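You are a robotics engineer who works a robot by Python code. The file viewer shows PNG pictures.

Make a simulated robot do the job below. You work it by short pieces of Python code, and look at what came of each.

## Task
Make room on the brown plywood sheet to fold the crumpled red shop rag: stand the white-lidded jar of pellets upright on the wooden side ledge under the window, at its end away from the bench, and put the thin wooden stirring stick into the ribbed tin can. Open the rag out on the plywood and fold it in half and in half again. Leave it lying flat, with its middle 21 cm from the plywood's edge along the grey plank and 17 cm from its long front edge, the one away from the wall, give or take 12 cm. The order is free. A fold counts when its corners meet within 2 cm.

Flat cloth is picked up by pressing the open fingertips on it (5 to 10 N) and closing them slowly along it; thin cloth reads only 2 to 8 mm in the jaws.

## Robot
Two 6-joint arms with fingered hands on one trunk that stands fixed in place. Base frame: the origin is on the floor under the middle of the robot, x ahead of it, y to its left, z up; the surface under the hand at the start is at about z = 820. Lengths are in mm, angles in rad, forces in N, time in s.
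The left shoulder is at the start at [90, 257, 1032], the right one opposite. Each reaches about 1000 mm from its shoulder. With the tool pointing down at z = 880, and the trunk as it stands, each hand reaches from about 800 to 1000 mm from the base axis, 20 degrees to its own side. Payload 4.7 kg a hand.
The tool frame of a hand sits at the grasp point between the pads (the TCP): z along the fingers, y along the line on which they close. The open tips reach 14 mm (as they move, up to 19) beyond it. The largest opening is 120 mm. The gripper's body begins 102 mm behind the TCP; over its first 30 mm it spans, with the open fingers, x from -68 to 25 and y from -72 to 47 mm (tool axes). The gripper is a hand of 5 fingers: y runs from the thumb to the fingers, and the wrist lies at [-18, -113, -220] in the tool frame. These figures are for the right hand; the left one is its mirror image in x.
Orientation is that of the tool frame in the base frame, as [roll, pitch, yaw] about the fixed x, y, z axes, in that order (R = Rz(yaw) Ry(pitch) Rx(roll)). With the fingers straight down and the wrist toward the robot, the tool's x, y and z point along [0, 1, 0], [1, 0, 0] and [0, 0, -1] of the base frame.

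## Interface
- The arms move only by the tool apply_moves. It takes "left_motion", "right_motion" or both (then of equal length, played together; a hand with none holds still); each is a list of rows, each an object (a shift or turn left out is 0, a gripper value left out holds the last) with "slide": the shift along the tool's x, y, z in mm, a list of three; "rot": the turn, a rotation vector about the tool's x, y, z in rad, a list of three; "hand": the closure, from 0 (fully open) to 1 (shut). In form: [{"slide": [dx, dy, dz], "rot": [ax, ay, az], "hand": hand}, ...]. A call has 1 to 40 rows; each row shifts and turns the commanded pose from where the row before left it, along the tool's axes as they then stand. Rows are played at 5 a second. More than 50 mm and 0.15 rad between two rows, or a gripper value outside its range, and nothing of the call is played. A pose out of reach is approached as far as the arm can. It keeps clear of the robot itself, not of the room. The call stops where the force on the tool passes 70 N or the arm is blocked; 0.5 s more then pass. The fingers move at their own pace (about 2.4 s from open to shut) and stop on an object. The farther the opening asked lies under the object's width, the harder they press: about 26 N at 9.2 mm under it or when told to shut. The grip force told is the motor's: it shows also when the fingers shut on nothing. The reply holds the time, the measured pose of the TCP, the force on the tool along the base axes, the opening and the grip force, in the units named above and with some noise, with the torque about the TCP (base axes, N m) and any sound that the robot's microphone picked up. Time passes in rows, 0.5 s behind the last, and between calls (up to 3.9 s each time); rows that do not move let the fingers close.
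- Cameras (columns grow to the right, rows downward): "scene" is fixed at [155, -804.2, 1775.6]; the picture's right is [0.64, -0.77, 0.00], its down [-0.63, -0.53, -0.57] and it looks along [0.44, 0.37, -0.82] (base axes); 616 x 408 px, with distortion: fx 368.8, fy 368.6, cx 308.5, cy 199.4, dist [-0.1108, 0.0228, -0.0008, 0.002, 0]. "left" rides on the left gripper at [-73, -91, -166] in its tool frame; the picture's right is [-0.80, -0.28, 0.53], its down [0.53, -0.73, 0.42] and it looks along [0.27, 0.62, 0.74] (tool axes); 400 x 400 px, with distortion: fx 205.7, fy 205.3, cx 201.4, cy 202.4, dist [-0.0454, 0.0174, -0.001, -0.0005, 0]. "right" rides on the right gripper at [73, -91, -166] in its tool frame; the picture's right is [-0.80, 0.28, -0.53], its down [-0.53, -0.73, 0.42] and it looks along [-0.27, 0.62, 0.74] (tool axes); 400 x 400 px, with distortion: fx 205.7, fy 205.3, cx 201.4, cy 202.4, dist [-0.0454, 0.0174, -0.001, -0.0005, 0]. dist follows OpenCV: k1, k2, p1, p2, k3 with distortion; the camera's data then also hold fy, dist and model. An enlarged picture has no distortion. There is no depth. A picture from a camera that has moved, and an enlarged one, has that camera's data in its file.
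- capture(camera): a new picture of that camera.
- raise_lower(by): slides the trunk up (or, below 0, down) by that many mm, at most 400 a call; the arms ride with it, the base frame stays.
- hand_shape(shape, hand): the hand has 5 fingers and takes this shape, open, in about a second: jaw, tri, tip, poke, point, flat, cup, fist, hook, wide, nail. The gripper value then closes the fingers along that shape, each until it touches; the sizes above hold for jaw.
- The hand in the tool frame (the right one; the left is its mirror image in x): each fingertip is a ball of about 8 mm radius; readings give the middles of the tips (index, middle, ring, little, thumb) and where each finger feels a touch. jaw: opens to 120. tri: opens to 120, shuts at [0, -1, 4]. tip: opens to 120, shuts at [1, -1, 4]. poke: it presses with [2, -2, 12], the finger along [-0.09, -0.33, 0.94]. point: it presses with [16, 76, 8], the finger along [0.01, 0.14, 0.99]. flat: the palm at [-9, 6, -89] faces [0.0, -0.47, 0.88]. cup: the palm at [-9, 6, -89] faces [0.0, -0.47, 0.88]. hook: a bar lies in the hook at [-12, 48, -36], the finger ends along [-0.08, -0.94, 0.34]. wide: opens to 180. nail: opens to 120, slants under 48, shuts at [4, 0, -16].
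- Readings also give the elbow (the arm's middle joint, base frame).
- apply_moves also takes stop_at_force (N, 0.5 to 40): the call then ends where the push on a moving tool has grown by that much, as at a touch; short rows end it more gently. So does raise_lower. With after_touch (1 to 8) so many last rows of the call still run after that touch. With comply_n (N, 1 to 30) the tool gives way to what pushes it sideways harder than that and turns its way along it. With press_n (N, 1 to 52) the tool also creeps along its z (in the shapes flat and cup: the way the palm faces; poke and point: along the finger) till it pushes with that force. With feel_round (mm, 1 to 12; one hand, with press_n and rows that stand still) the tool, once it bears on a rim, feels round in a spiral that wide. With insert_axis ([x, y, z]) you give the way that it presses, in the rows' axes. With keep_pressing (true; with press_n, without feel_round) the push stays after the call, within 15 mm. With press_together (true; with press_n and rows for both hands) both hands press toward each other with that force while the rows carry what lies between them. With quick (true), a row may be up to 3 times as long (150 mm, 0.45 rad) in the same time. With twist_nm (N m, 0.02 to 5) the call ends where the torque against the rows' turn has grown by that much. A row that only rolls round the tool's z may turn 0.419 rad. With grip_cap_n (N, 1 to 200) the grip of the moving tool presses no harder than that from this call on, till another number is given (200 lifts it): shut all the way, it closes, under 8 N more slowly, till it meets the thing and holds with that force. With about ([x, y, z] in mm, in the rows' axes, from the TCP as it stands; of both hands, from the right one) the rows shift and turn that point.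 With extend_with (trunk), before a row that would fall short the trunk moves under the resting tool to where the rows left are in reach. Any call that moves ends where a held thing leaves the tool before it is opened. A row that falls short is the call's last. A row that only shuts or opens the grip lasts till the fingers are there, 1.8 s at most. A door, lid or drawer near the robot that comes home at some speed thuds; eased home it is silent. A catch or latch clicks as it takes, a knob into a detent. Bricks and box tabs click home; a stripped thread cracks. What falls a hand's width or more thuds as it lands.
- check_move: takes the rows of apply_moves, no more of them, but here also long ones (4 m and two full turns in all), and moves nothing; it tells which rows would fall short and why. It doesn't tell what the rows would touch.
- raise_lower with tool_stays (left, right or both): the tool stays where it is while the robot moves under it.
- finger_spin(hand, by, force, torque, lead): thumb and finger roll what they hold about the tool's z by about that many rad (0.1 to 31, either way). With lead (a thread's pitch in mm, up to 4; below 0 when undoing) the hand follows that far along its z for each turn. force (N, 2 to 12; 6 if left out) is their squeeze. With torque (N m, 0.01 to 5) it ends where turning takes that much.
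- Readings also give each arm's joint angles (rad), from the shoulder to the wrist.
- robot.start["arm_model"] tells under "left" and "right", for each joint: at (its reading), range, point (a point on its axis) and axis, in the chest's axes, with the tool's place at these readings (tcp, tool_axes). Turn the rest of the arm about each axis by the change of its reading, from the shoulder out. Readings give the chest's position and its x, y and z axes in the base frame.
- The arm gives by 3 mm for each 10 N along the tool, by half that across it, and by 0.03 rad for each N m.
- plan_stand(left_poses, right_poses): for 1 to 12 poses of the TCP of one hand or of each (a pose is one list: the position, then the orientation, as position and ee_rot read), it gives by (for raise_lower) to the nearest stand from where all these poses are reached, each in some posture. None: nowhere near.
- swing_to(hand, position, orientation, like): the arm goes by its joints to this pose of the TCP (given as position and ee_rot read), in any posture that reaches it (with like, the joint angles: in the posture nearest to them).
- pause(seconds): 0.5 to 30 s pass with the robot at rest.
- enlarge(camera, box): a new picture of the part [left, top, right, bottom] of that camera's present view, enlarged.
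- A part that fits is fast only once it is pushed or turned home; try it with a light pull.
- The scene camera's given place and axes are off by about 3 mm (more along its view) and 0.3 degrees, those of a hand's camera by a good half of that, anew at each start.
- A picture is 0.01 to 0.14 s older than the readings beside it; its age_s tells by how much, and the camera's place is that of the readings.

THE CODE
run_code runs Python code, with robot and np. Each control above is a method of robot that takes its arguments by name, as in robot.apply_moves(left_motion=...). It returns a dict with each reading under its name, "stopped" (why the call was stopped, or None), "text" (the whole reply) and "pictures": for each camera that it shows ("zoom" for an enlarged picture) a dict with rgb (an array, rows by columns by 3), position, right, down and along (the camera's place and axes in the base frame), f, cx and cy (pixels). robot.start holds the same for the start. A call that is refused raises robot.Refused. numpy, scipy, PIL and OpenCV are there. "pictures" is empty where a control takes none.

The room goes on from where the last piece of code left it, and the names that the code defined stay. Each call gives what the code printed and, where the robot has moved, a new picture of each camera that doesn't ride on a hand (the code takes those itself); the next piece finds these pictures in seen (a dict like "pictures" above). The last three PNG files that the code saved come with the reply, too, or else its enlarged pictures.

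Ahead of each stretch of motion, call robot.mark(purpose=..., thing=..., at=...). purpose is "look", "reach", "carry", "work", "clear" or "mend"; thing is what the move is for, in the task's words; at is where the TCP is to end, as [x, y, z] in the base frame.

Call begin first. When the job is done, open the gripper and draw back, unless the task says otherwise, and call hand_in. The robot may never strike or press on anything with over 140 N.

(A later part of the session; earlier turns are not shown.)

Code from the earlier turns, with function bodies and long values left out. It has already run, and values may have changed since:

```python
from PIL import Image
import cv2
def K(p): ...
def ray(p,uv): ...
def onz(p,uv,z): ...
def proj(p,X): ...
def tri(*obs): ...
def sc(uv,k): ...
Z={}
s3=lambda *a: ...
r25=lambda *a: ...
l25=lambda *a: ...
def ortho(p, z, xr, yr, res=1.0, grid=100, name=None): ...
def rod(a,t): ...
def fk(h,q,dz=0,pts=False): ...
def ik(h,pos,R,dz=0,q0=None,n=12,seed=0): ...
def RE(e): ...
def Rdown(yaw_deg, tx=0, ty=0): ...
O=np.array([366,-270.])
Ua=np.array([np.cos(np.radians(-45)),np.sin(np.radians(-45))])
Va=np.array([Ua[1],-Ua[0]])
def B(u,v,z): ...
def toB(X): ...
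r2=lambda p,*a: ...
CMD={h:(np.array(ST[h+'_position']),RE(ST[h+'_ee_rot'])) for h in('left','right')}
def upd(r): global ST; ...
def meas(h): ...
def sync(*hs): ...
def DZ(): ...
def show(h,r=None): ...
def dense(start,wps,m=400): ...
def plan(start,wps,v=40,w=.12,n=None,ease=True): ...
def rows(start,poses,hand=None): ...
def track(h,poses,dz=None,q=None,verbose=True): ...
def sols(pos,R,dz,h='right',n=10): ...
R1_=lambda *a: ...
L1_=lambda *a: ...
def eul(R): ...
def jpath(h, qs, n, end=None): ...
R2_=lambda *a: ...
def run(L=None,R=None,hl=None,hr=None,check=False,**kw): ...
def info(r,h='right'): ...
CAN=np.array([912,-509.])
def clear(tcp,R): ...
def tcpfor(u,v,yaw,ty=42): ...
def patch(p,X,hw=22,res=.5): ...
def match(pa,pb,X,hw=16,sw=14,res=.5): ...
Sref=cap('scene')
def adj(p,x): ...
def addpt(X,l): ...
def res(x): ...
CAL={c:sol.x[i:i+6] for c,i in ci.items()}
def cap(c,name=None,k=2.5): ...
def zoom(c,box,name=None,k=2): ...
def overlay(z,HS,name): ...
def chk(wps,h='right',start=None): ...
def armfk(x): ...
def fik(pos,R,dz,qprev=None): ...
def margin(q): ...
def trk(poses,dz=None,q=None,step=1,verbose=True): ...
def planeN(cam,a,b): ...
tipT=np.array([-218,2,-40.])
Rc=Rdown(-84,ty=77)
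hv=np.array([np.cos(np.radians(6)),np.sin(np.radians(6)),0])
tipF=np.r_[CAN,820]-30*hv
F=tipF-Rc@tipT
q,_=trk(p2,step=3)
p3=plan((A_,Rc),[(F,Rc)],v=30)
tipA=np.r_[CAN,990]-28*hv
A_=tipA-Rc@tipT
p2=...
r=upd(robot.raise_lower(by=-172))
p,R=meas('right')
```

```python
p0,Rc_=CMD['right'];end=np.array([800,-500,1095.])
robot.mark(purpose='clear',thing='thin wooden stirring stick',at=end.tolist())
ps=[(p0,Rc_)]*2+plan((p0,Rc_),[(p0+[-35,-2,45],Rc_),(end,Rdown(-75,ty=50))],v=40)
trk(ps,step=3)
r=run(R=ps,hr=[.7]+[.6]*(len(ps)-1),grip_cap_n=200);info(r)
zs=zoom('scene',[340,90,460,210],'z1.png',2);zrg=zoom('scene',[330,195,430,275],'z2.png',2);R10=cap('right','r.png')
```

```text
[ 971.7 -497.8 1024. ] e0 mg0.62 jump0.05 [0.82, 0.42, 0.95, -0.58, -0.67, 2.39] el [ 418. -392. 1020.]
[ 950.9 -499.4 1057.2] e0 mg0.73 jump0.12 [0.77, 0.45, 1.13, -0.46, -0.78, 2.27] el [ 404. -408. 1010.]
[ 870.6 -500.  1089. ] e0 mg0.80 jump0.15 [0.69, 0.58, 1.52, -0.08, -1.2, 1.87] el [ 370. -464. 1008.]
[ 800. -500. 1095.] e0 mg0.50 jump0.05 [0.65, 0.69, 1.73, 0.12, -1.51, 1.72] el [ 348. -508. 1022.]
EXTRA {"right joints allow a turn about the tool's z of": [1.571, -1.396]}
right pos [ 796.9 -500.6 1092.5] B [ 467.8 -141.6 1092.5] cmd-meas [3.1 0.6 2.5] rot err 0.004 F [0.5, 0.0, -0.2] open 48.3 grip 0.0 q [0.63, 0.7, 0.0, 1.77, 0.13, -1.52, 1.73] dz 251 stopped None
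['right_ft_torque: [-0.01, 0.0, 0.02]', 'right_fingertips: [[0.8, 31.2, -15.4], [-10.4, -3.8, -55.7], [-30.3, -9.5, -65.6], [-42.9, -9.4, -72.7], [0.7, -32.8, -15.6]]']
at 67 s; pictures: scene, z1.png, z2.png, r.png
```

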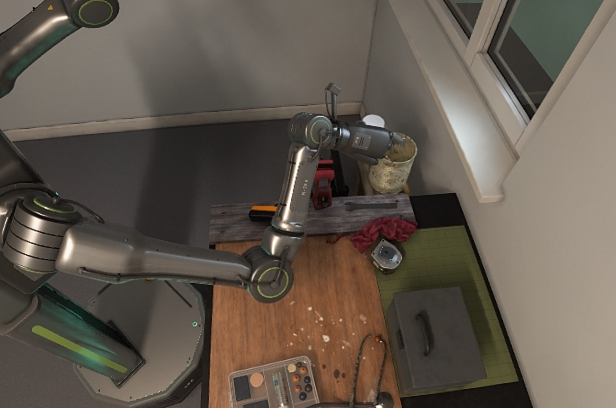

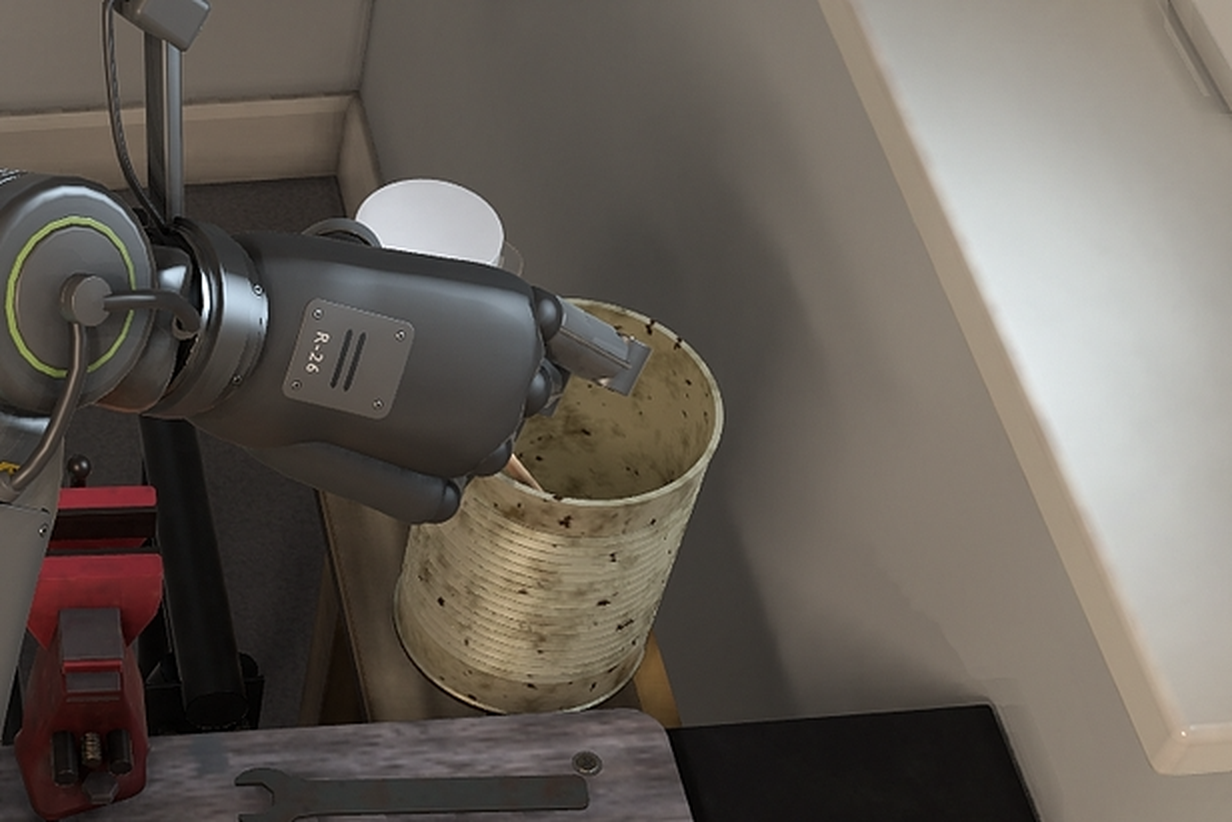

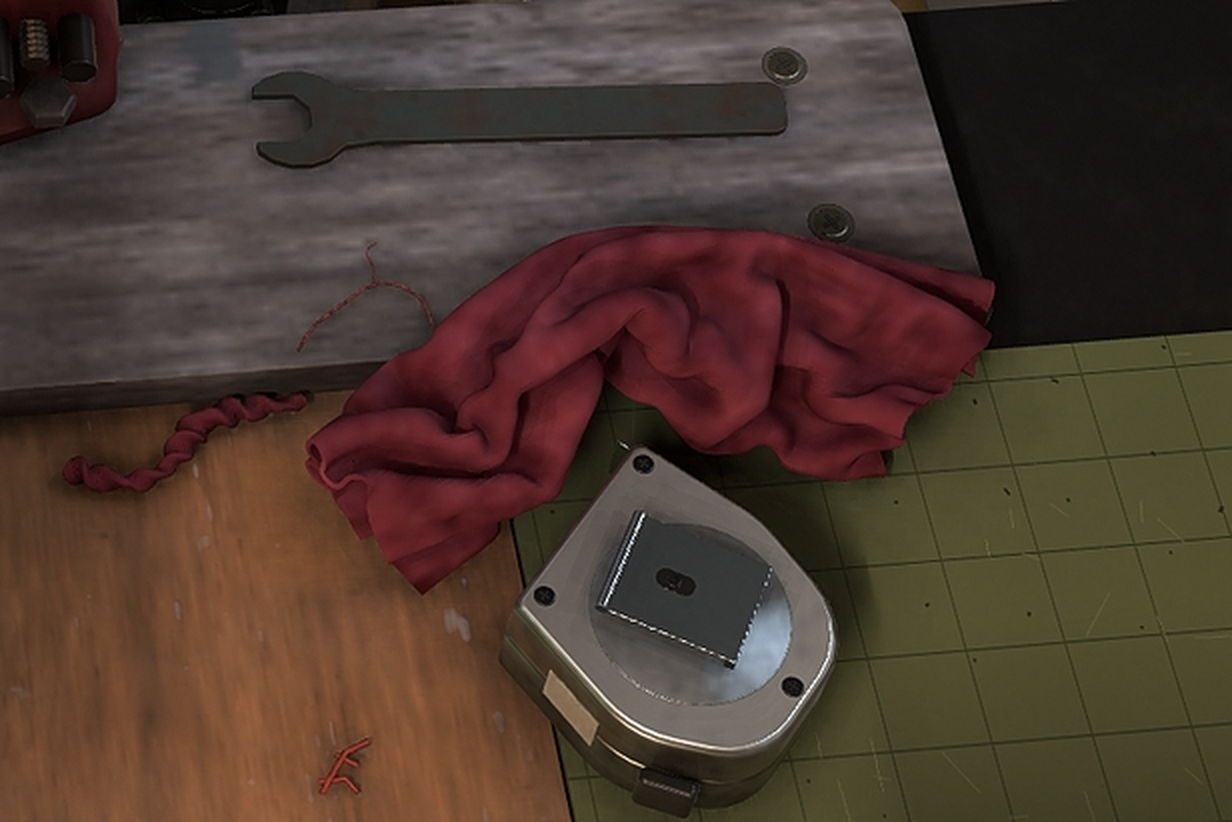

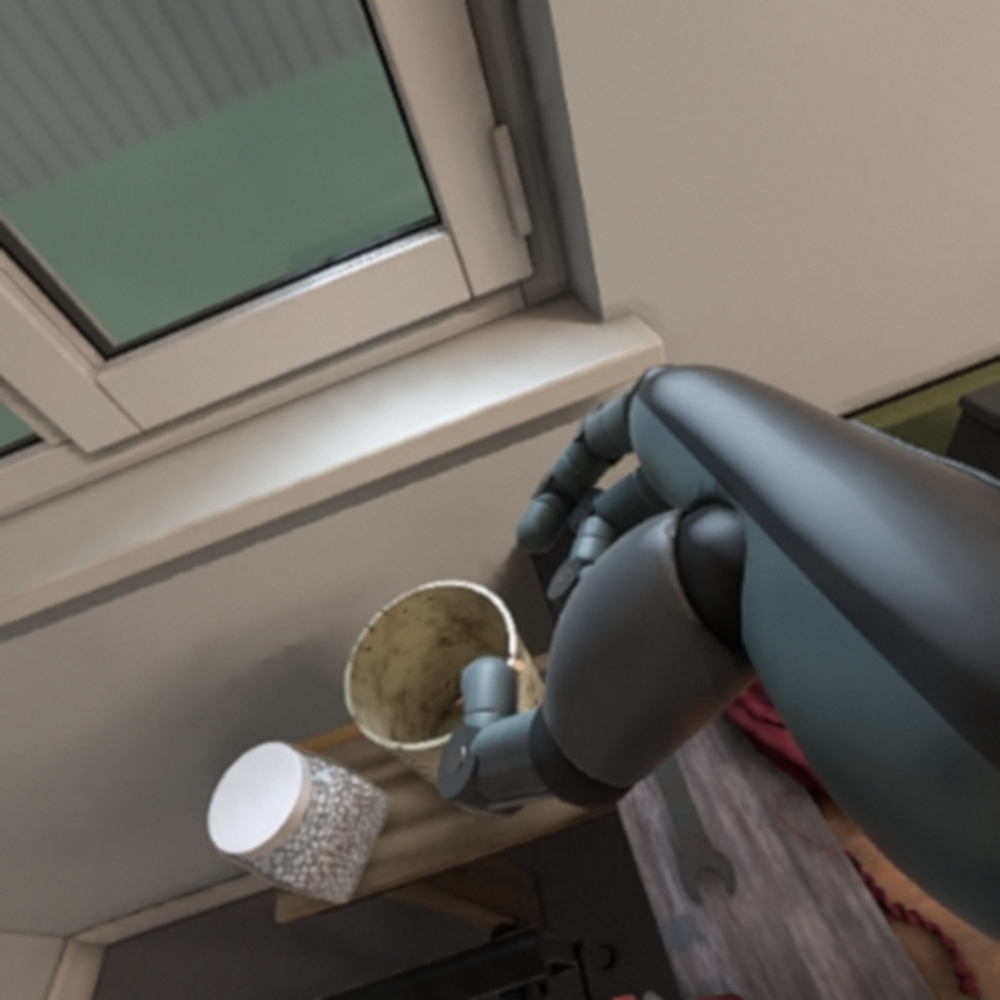

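```python
zl2=zoom('left',[250,100,400,250],'z1.png',2.5)
z3=adj(Z['ragR3'],CAL['r'])
for n,a,b in(('A',(422,593),(443,772)),('B',(360,540),(322,797)),('ridge1',(312,440),(245,592)),('ridge2',(362,482),(345,580)),('D',(994,281),(625,195)),('far2',(990,335),(652,258)),('tapescrew',(544,596),(636,560)),('tapescrew2',(643,463),(524,430))):
    X,e=tri((zrg,sc(a,2)),(z3,sc(b,2.5)));print(n,X,toB(X),e)
print('C',toB(onz(zrg,sc((885,476),2),823)))
def orthoB(p,z,ur=(-40,460),vr=(-40,400),res=.5,grid=50,name=None):
    # right = +u, down = +v
    us=np.arange(ur[0],ur[1],res);vs=np.arange(vr[0],vr[1],res);U_,V_=np.meshgrid(us,vs)
    P=np.c_[O+np.outer(U_.ravel(),Ua)+np.outer(V_.ravel(),Va),np.full(U_.size,z)]-np.array(p['position'])
    c=np.stack([P@p['right'],P@p['down'],P@p['along']],1);x=c[:,0]/c[:,2];y=c[:,1]/c[:,2]
    k1,k2,p1,p2,k3=np.array(p.get('dist',np.zeros(5)),float);r2_=x*x+y*y;g=1+k1*r2_+k2*r2_*r2_
    u=p['f']*(x*g+2*p1*x*y+p2*(r2_+2*x*x))+p['cx'];v=p.get('fy',p['f'])*(y*g+p1*(r2_+2*y*y)+2*p2*x*y)+p['cy'];u[c[:,2]<=0]=-100
    im=cv2.remap(np.ascontiguousarray(p['rgb']),u.reshape(U_.shape).astype(np.float32),v.reshape(U_.shape).astype(np.float32),cv2.INTER_CUBIC)
    if grid:
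        im=(255*(im/255.)**.75).astype(np.uint8);ov=im.copy()
        gu=range(int(np.ceil(ur[0]/grid))*grid,ur[1],grid);gv=range(int(np.ceil(vr[0]/grid))*grid,vr[1],grid)
        for g in gu: cv2.line(ov,(int((g-ur[0])/res),0),(int((g-ur[0])/res),im.shape[0]),(0,255,255),1)
        for g in gv: cv2.line(ov,(0,int((g-vr[0])/res)),(im.shape[1],int((g-vr[0])/res)),(0,255,255),1)
        im=cv2.addWeighted(ov,.25,im,.75,0)
        for g in gu: cv2.putText(im,str(g),(int((g-ur[0])/res)+2,14),0,.45,(255,255,0),1)
        for g in gv: cv2.putText(im,str(g),(2,int((g-vr[0])/res)-2),0,.45,(255,255,0),1)
    if name: Image.fromarray(im).save(name)
    return im
orthoB(zrg,830,(340,700),(-120,160),res=.33,name='o1.png')
orthoB(adj(Sref,CAL['s']),820,(-60,700),(-160,460),res=.7,name='o2.png');
```

```text
A [ 618.8 -607.5  824.6] [417.4  59.9 824.6] [0.9, 0.9]
B [ 621.  -584.6  823.9] [402.8  42.1 823.9] [0.2, 0.2]
ridge1 [ 611.4 -569.2  876. ] [385.1  38.  876. ] [0.8, 0.8]
ridge2 [ 611.  -586.4  874. ] [397.   50.5 874. ] [0.2, 0.2]
D [ 780.7 -691.4  858.5] [591.2   4.7 858.5] [9.7, 9.7]
far2 [ 773.8 -697.2  845.3] [590.4  13.7 845.3] [8.7, 8.7]
tapescrew [ 622.1 -641.2  858.7] [443.6  81.4 858.7] [0.1, 0.1]
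tapescrew2 [ 673.7 -639.2  858.9] [478.7  43.5 858.9] [0.1, 0.1]
C [557.1  35.  823. ]
at 67 s; pictures: z1.png, o1.png, o2.png
```

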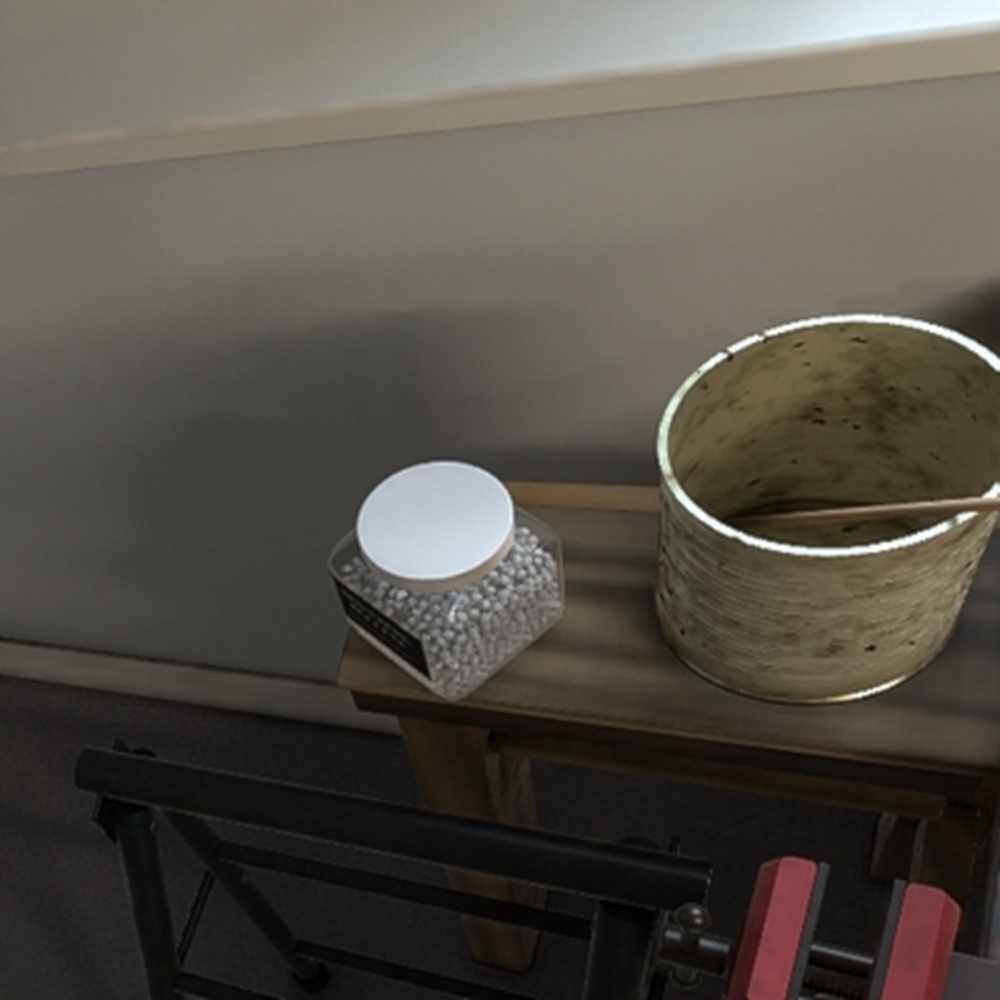

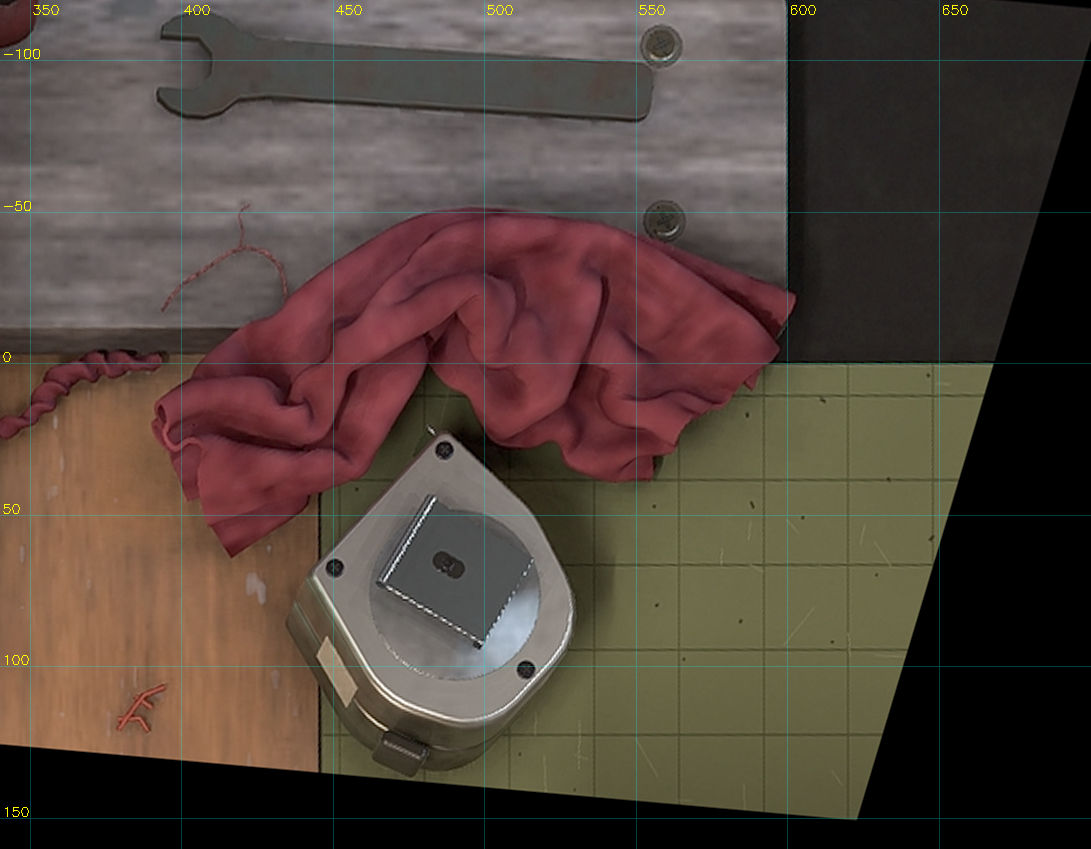

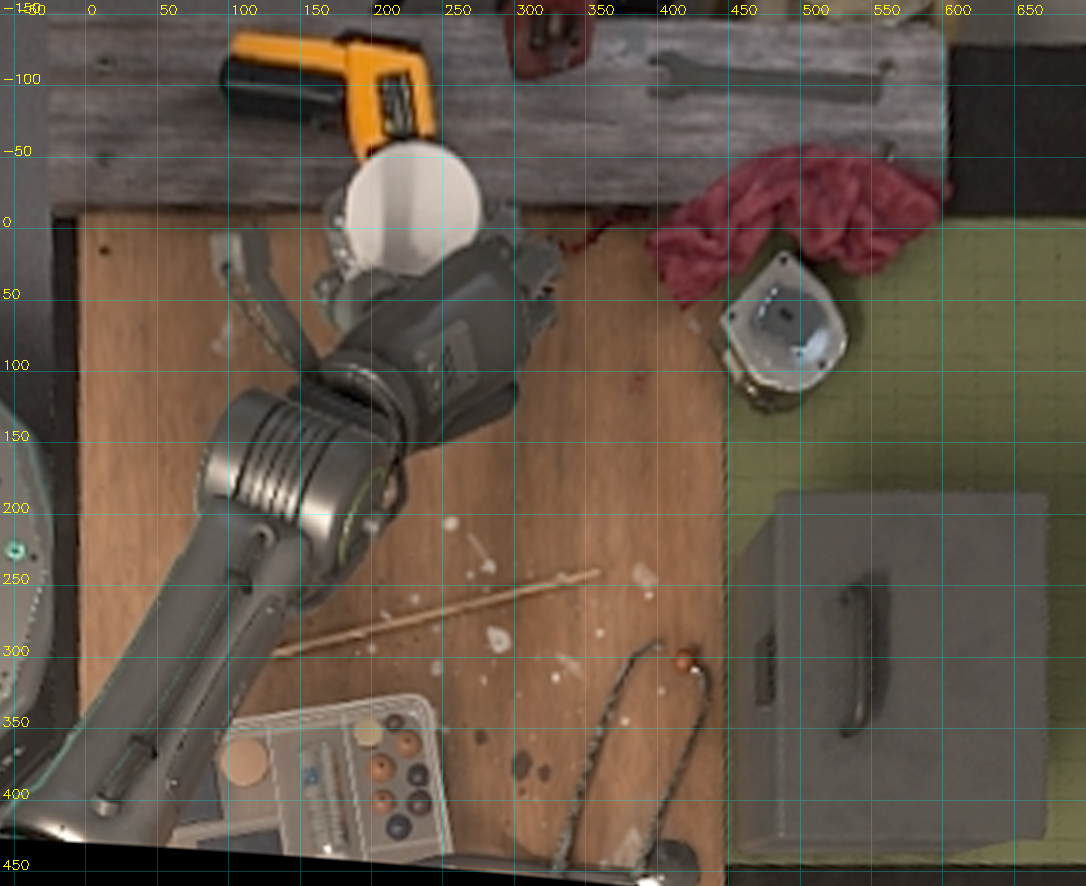

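```python
Cc=B(553,30,830)
robot.mark(purpose='reach',thing='red shop rag',at=Cc.tolist())
r=upd(robot.hand_shape(shape='tip',hand='right'));info(r);show('right')
Rg=Rdown(-95,ty=18)
path=plan(CMD['right'],[(np.array([750,-610,1050.]),Rdown(-85,ty=35)),(Cc+[-8,0,85],Rg)],v=42)
q,mn=trk(path);trk([(Cc,Rg)],q=q)
if run(R=path,check=True):
    r=run(R=path,hr=0.62);info(r)
    R11=cap('right','r.png');uv=proj(R11,Cc)[0];print(uv)
    zh=zoom('right',[uv[0]-70,uv[1]-70,uv[0]+70,uv[1]+70],'z1.png',2.5)
```

```text
['right_ft_torque: [0.0, -0.04, 0.05]', 'right_fingertips: [[-0.3, 65.9, 4.2], [-10.4, -3.8, -55.7], [-30.3, -9.5, -65.6], [-42.9, -9.4, -72.7], [0.0, -67.8, 3.0]]']
right pos [ 796.7 -500.6 1092.6] B [ 467.6 -141.5 1092.6] cmd-meas [3.3 0.6 2.4] rot err 0.004 F [-0.4, 0.7, 0.7] open 112.3 grip 0.1 q [0.63, 0.7, 0.0, 1.77, 0.13, -1.52, 1.73] dz 251 stopped None
[ 793.9 -512.5 1093.3] e0 mg0.48 jump0.04 [0.64, 0.71, 1.73, 0.14, -1.53, 1.72] el [ 344. -516. 1027.]
[ 781.2 -539.  1087. ] e0 mg0.44 jump0.04 [0.63, 0.76, 1.72, 0.17, -1.57, 1.72] el [ 337. -531. 1036.]
[ 765.2 -573.1 1073.4] e0 mg0.40 jump0.04 [0.62, 0.8, 1.68, 0.19, -1.61, 1.7] el [ 328. -546. 1044.]
[ 751.7 -605.2 1053.7] e0 mg0.36 jump0.06 [0.62, 0.82, 1.63, 0.18, -1.65, 1.68] el [ 324. -553. 1049.]
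[ 742.  -632.6 1026.7] e0 mg0.34 jump0.08 [0.62, 0.82, 1.54, 0.16, -1.67, 1.64] el [ 324. -553. 1049.]
[ 734.7 -653.9  993.6] e0 mg0.34 jump0.09 [0.62, 0.81, 1.45, 0.13, -1.67, 1.62] el [ 325. -549. 1045.]
[ 729.9 -670.   957.2] e0 mg0.36 jump0.10 [0.62, 0.78, 1.35, 0.09, -1.65, 1.6] el [ 329. -540. 1038.]
[ 728.1 -678.9  928.6] e0 mg0.38 jump0.09 [0.63, 0.75, 1.27, 0.05, -1.63, 1.58] el [ 335. -531. 1034.]
[ 727.8 -682.2  915. ] e0 mg0.39 jump0.05 [0.64, 0.74, 1.22, 0.03, -1.62, 1.58] el [ 339. -525. 1032.]
[ 735.8 -682.2  830. ] e0 mg0.58 jump0.19 [0.62, 0.66, 1.05, -0.05, -1.42, 1.62] el [ 340. -500. 1007.]
every row is in reach
EXTRA {"right joints allow a turn about the tool's z of": [1.047, -2.618]}
right pos [ 729.8 -681.7  910.5] B [548.4  33.9 910.5] cmd-meas [-2.  -0.5  4.5] rot err 0.011 F [0.1, -0.9, -0.1] open 45.4 grip 0.0 q [0.62, 0.74, 0.0, 1.25, 0.03, -1.62, 1.59] dz 250 stopped None
['right_ft_torque: [0.02, 0.01, 0.01]', 'right_fingertips: [[-0.5, 32.2, 3.1], [-10.4, -3.8, -55.7], [-30.3, -9.5, -65.6], [-42.9, -9.4, -72.7], [-0.1, -32.5, 3.6]]']
[178.5 269.8]
at 72 s; pictures: scene, r.png, z1.png
```

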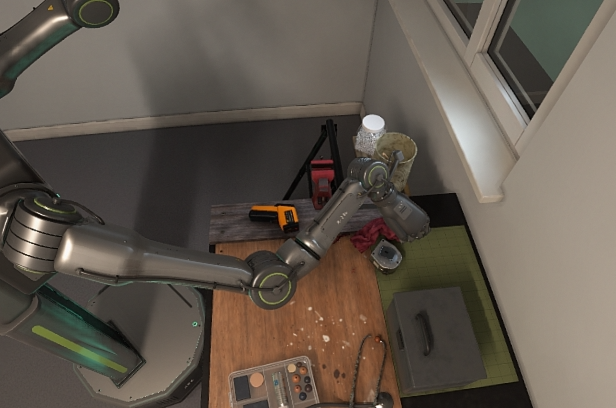

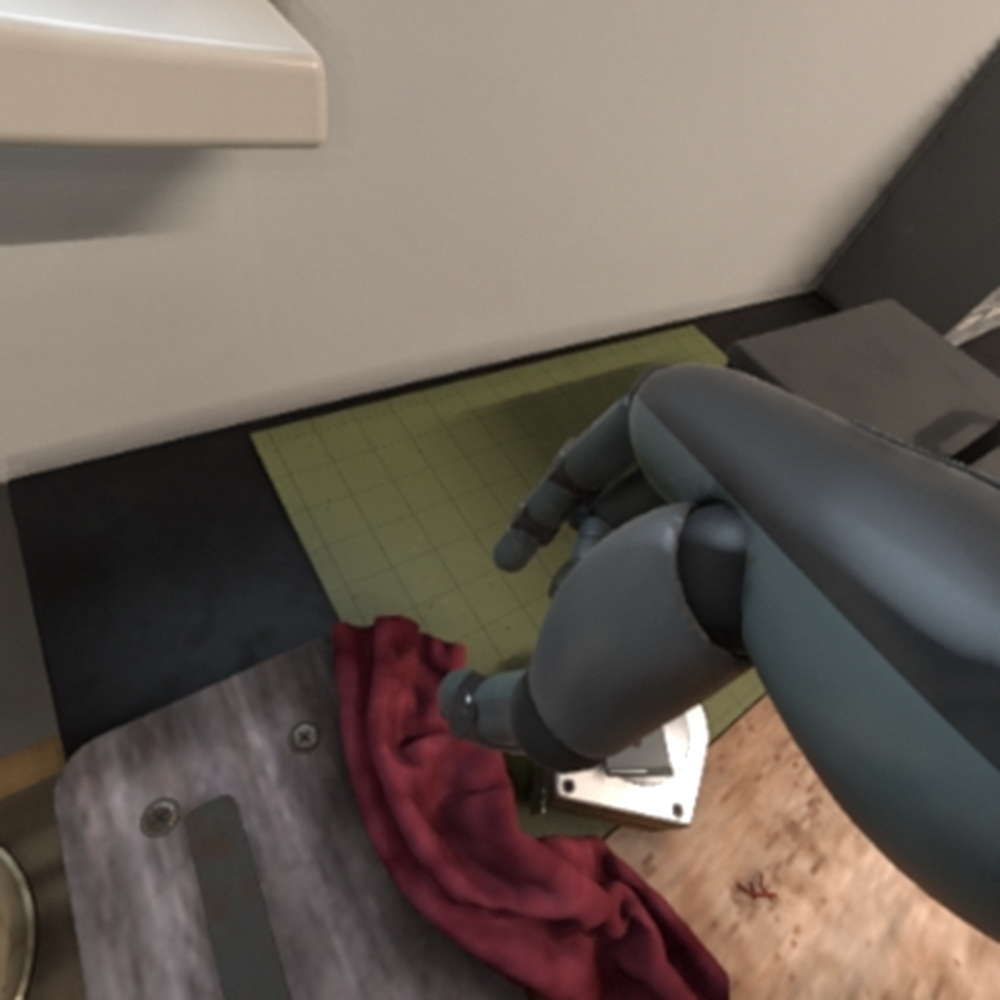

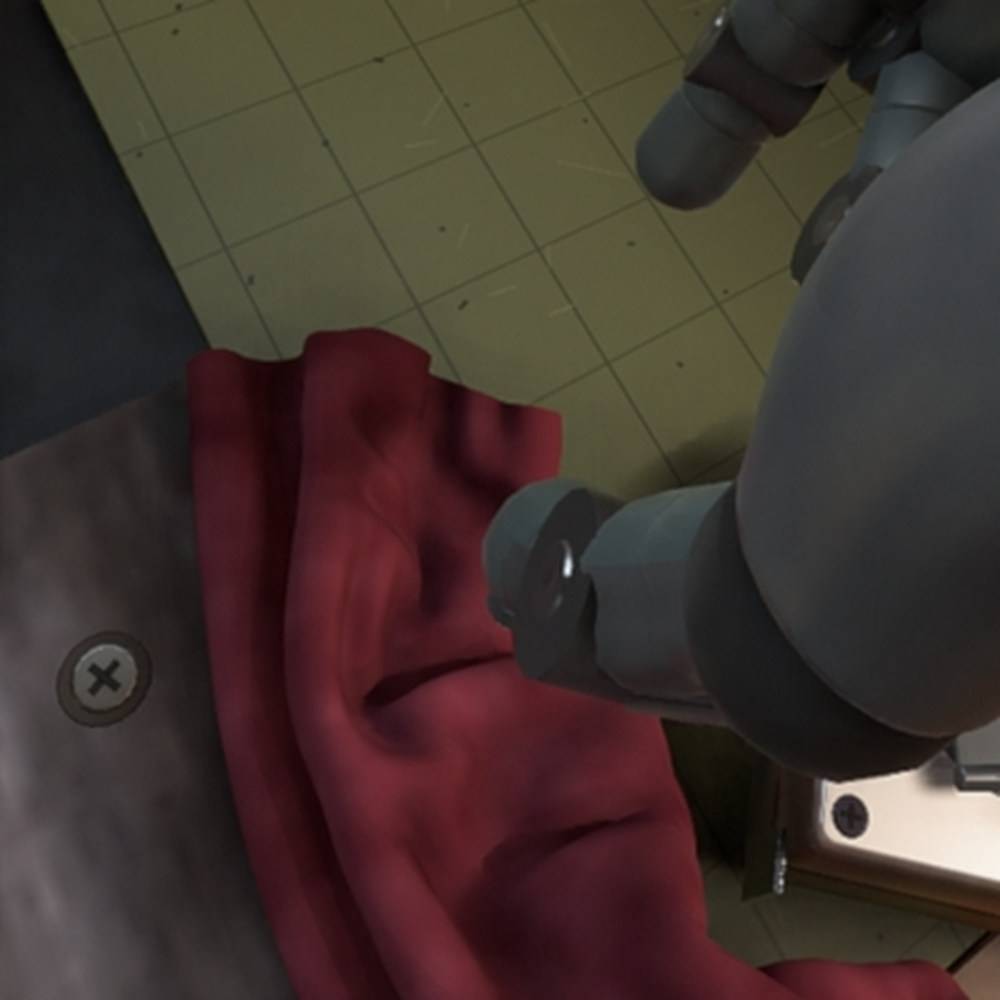

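```python
for n,a,b in(('C',(885,476),(560,413)),('C2',(902,443),(560,413)),('r1',(994,281),(190,358)),('r2',(989,335),(312,336)),('r3',(950,392),(430,358)),('notch',(775,367),(372,703)),('screw',(830,222),(104,678)),('tape',(643,463),(850,816))):
    X,e=tri((zrg,sc(a,2)),(zh,sc(b,2.5)));print(n,toB(X),e)
ims=[orthoB(p,z,(500,620),(-50,70),res=.25,grid=10) for p in(zrg,zh) for z in(826,845)]
Image.fromarray(np.vstack([np.hstack(ims[:2]),np.hstack(ims[2:])])).save('o1.png')
Image.fromarray((255*(zrg['rgb'][100:260,340:520]/255.)**.6).astype(np.uint8)).resize((1080,960),Image.BICUBIC).save('z2.png')
```

```text
C [556.1  42.8 838.3] [4.0, 4.0]
C2 [556.2  39.2 850.5] [1.2, 1.2]
r1 [595.1 -11.4 849.8] [0.4, 0.4]
r2 [588.5   7.5 852.1] [0.6, 0.6]
r3 [574.8  23.8 850.2] [2.0, 2.0]
notch [535.1  -5.  820.2] [0.6, 0.6]
screw [556.3 -41.3 840.1] [0.9, 0.9]
tape [479.6  43.6 858.7] [1.0, 1.0]
at 72 s; pictures: o1.png, z2.png
```

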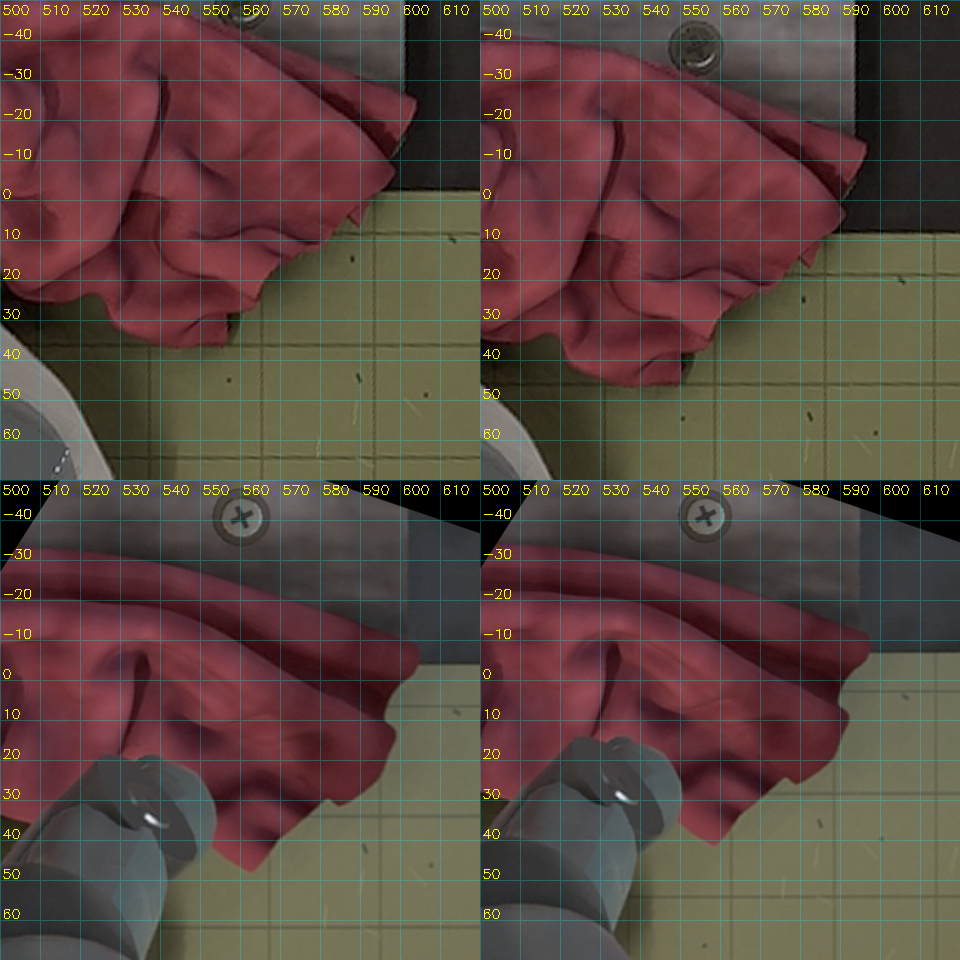

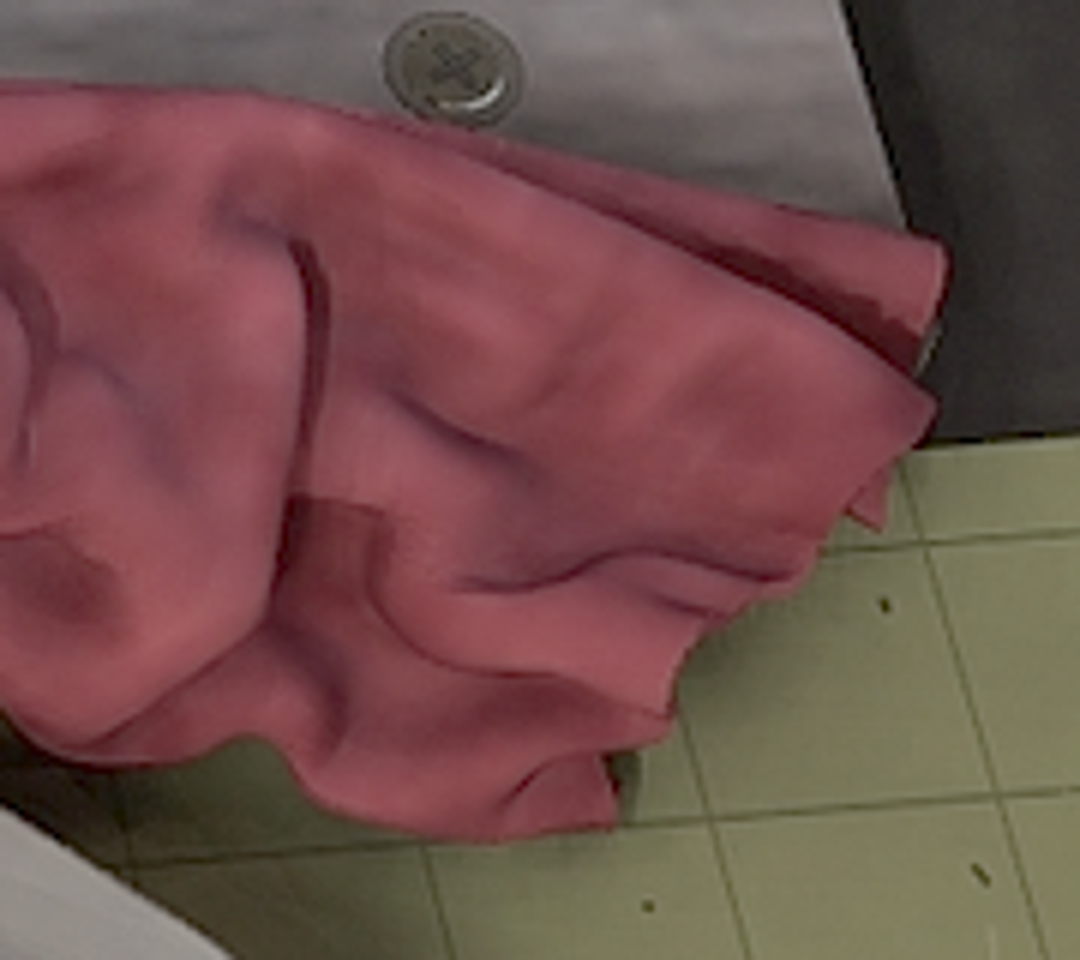

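```python
Rg=Rdown(-114,ty=10);Cc=B(553,35,838)-3.5*Rg[:,2]*[1,1,0]
sync('right')
path=plan(CMD['right'],[(Cc+[0,0,38],Rg),(Cc,Rg)],v=16)
trk(path,step=2)
if run(R=path,check=True):
    r=run(R=path,hr=0.74);info(r)
    R11=cap('right','r.png');zh=zoom('right',[140,170,270,300],'z1.png',2.5);zs=zoom('scene',[330,180,440,280],'z2.png',2)
```

```text
[ 730.1 -682.4  910. ] e0 mg0.39 jump0.07 [0.65, 0.73, 1.18, 0.01, -1.62, 1.6] el [ 346. -520. 1033.]
[ 731.4 -684.9  895.7] e0 mg0.33 jump0.13 [0.76, 0.68, 0.98, -0.09, -1.68, 1.67] el [ 382. -495. 1051.]
[ 731.7 -685.5  867.7] e0 mg0.36 jump0.09 [0.85, 0.64, 0.74, -0.15, -1.64, 1.76] el [ 412. -471. 1072.]
[ 731.7 -685.5  842.9] e0 mg0.42 jump0.03 [0.85, 0.62, 0.67, -0.16, -1.58, 1.78] el [ 413. -465. 1068.]
[ 731.7 -685.5  838. ] e0 mg0.40 jump0.01 [0.85, 0.62, 0.65, -0.17, -1.57, 1.79] el [ 414. -463. 1068.]
every row is in reach
EXTRA {"right joints allow a turn about the tool's z of": [0.175, -2.618]}
right pos [ 730.6 -685.8  838.7] B [551.8  36.2 838.7] cmd-meas [ 1.1  0.3 -0.7] rot err 0.009 F [0.3, -0.1, -0.6] open 32.4 grip 0.1 q [0.83, 0.62, 0.0, 0.73, -0.16, -1.61, 1.78] dz 250 stopped None
['right_ft_torque: [0.01, 0.03, 0.0]', 'right_fingertips: [[2.0, 23.7, 3.5], [-10.8, -5.3, -55.7], [-30.8, -7.4, -65.6], [-42.9, -9.4, -72.7], [-0.2, -25.1, 4.9]]']
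at 75 s; pictures: scene, r.png, z1.png, z2.png
```

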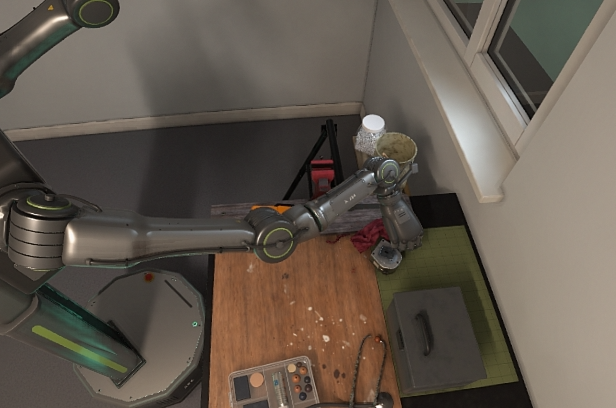

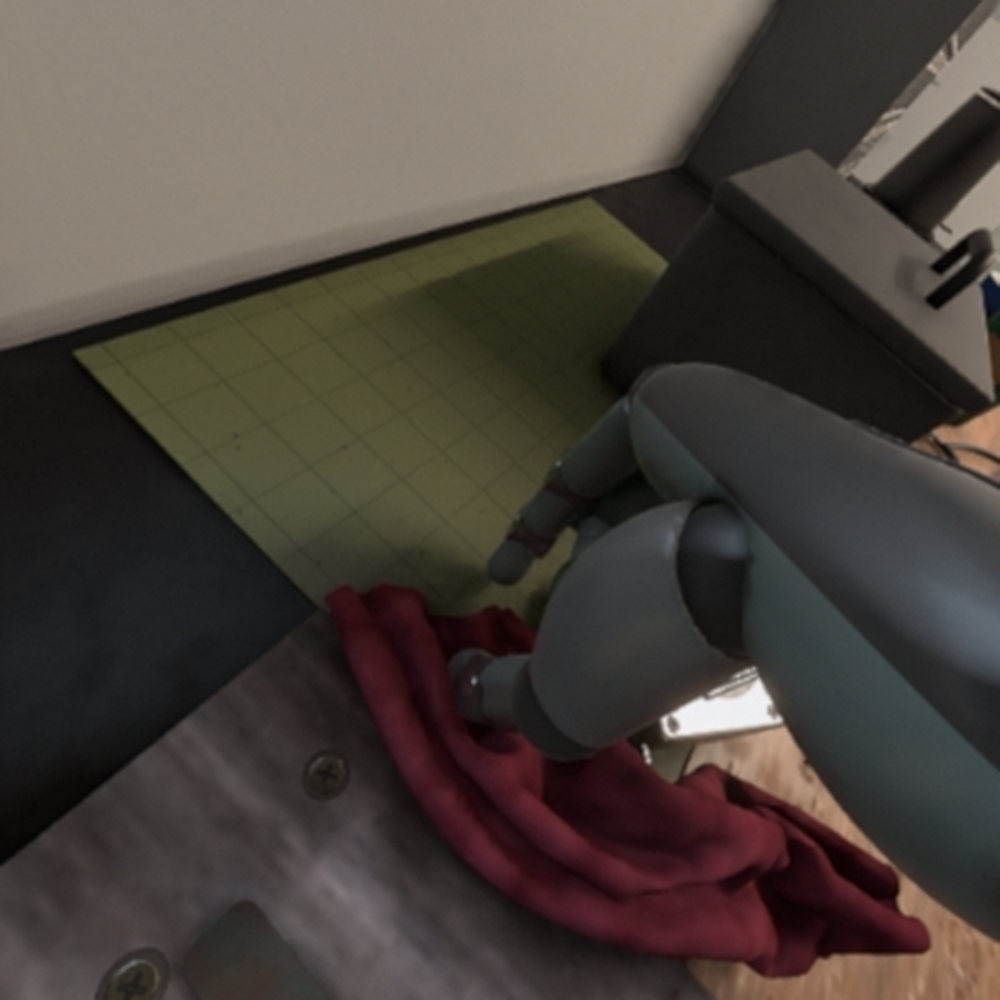

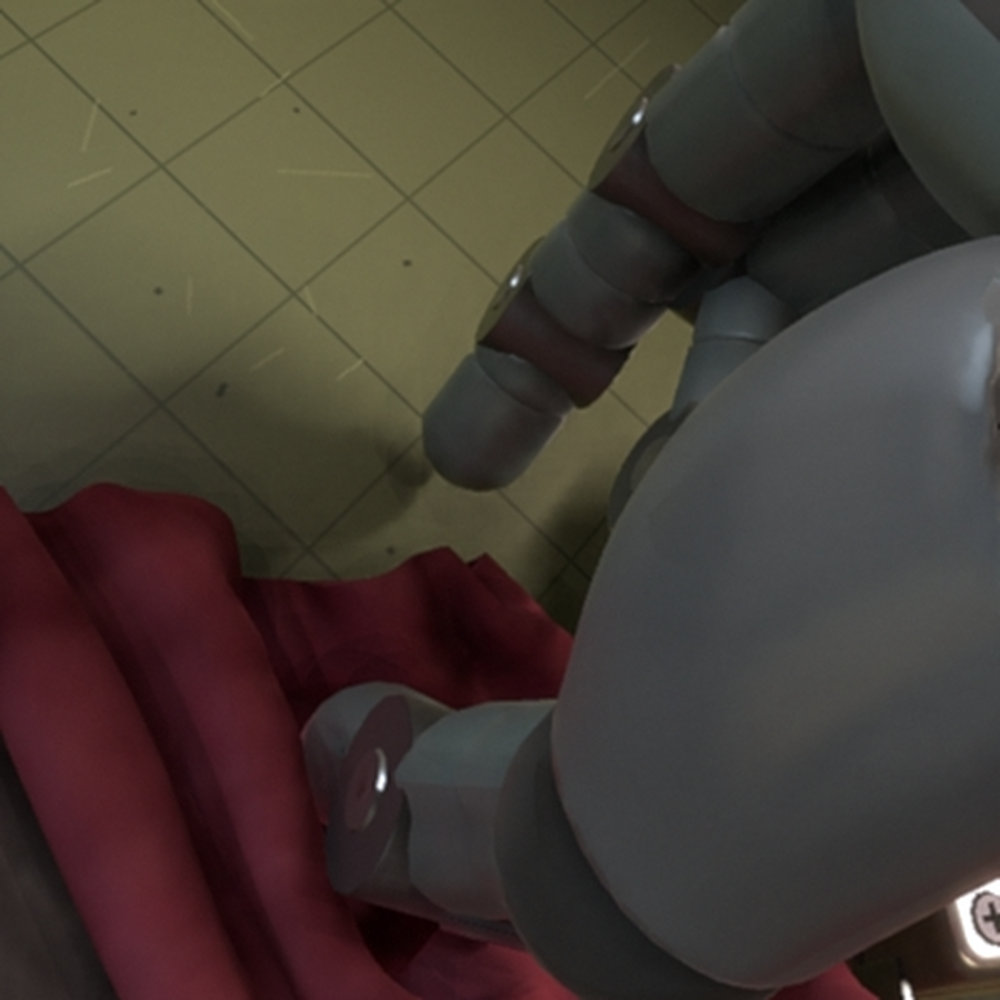

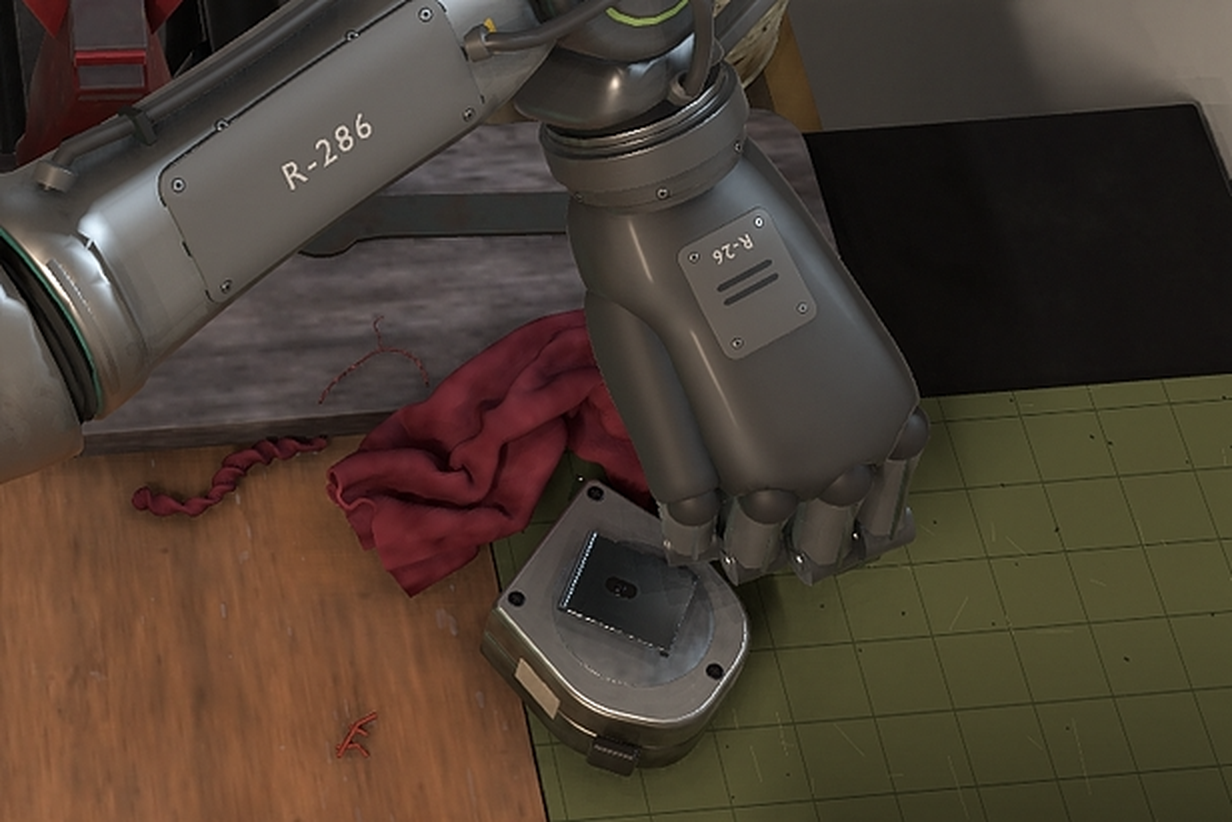

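```python
p0,Rg=CMD['right']
r=run(R=[(p0+[0,0,-3],Rg)]+[(p0+[0,0,-3],Rg)]*4,press_n=4);info(r)
zh=zoom('right',[140,170,270,300],'z2.png',2)
p0,Rg=CMD['right']
hs=list(np.linspace(.74,1,9)[1:])+[1]
r=run(R=[(p0,Rg)]*len(hs),hr=hs,press_n=4);info(r)
zh=zoom('right',[140,170,270,300],'z1.png',2.5)
```

```text
EXTRA {'left_mean force': [0.03, -0.12, -0.44], 'right_mean force': [-0.44, 0.33, 4.03], "right joints allow a turn about the tool's z of": [0.175, -2.618]}
right pos [ 731.8 -687.8  835.1] B [554.1  36.8 835.1] cmd-meas [0. 0. 0.] rot err 0.000 F [-0.8, 0.0, 5.1] open 33.9 grip 0.1 q [0.83, 0.62, 0.0, 0.7, -0.16, -1.59, 1.78] dz 251 stopped None
['right_ft_torque: [0.12, -0.06, 0.03]', 'right_fingertips: [[2.0, 23.7, 3.5], [-10.8, -5.3, -55.7], [-30.8, -7.4, -65.6], [-42.9, -9.4, -72.7], [0.2, -25.0, 2.9]]']
EXTRA {'left_mean force': [-0.09, -0.04, -0.02], 'right_mean force': [0.21, -0.04, 3.45], "right joints allow a turn about the tool's z of": [0.175, -2.618]}
right pos [ 730.9 -686.5  834.7] B [552.5  36.5 834.7] cmd-meas [0. 0. 0.] rot err 0.000 F [0.2, -1.5, 3.7] open 5.0 grip 26.0 q [0.83, 0.62, 0.0, 0.7, -0.17, -1.59, 1.78] dz 251 stopped None
['right_ft_torque: [0.03, -0.04, -0.02]', 'right_fingertips: [[2.4, 8.7, 3.8], [-9.9, -2.9, -70.9], [-30.0, -6.7, -78.3], [-44.2, -7.4, -83.1], [1.2, -7.6, 2.4]]']
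at 80 s; pictures: scene, z2.png, z1.png
```

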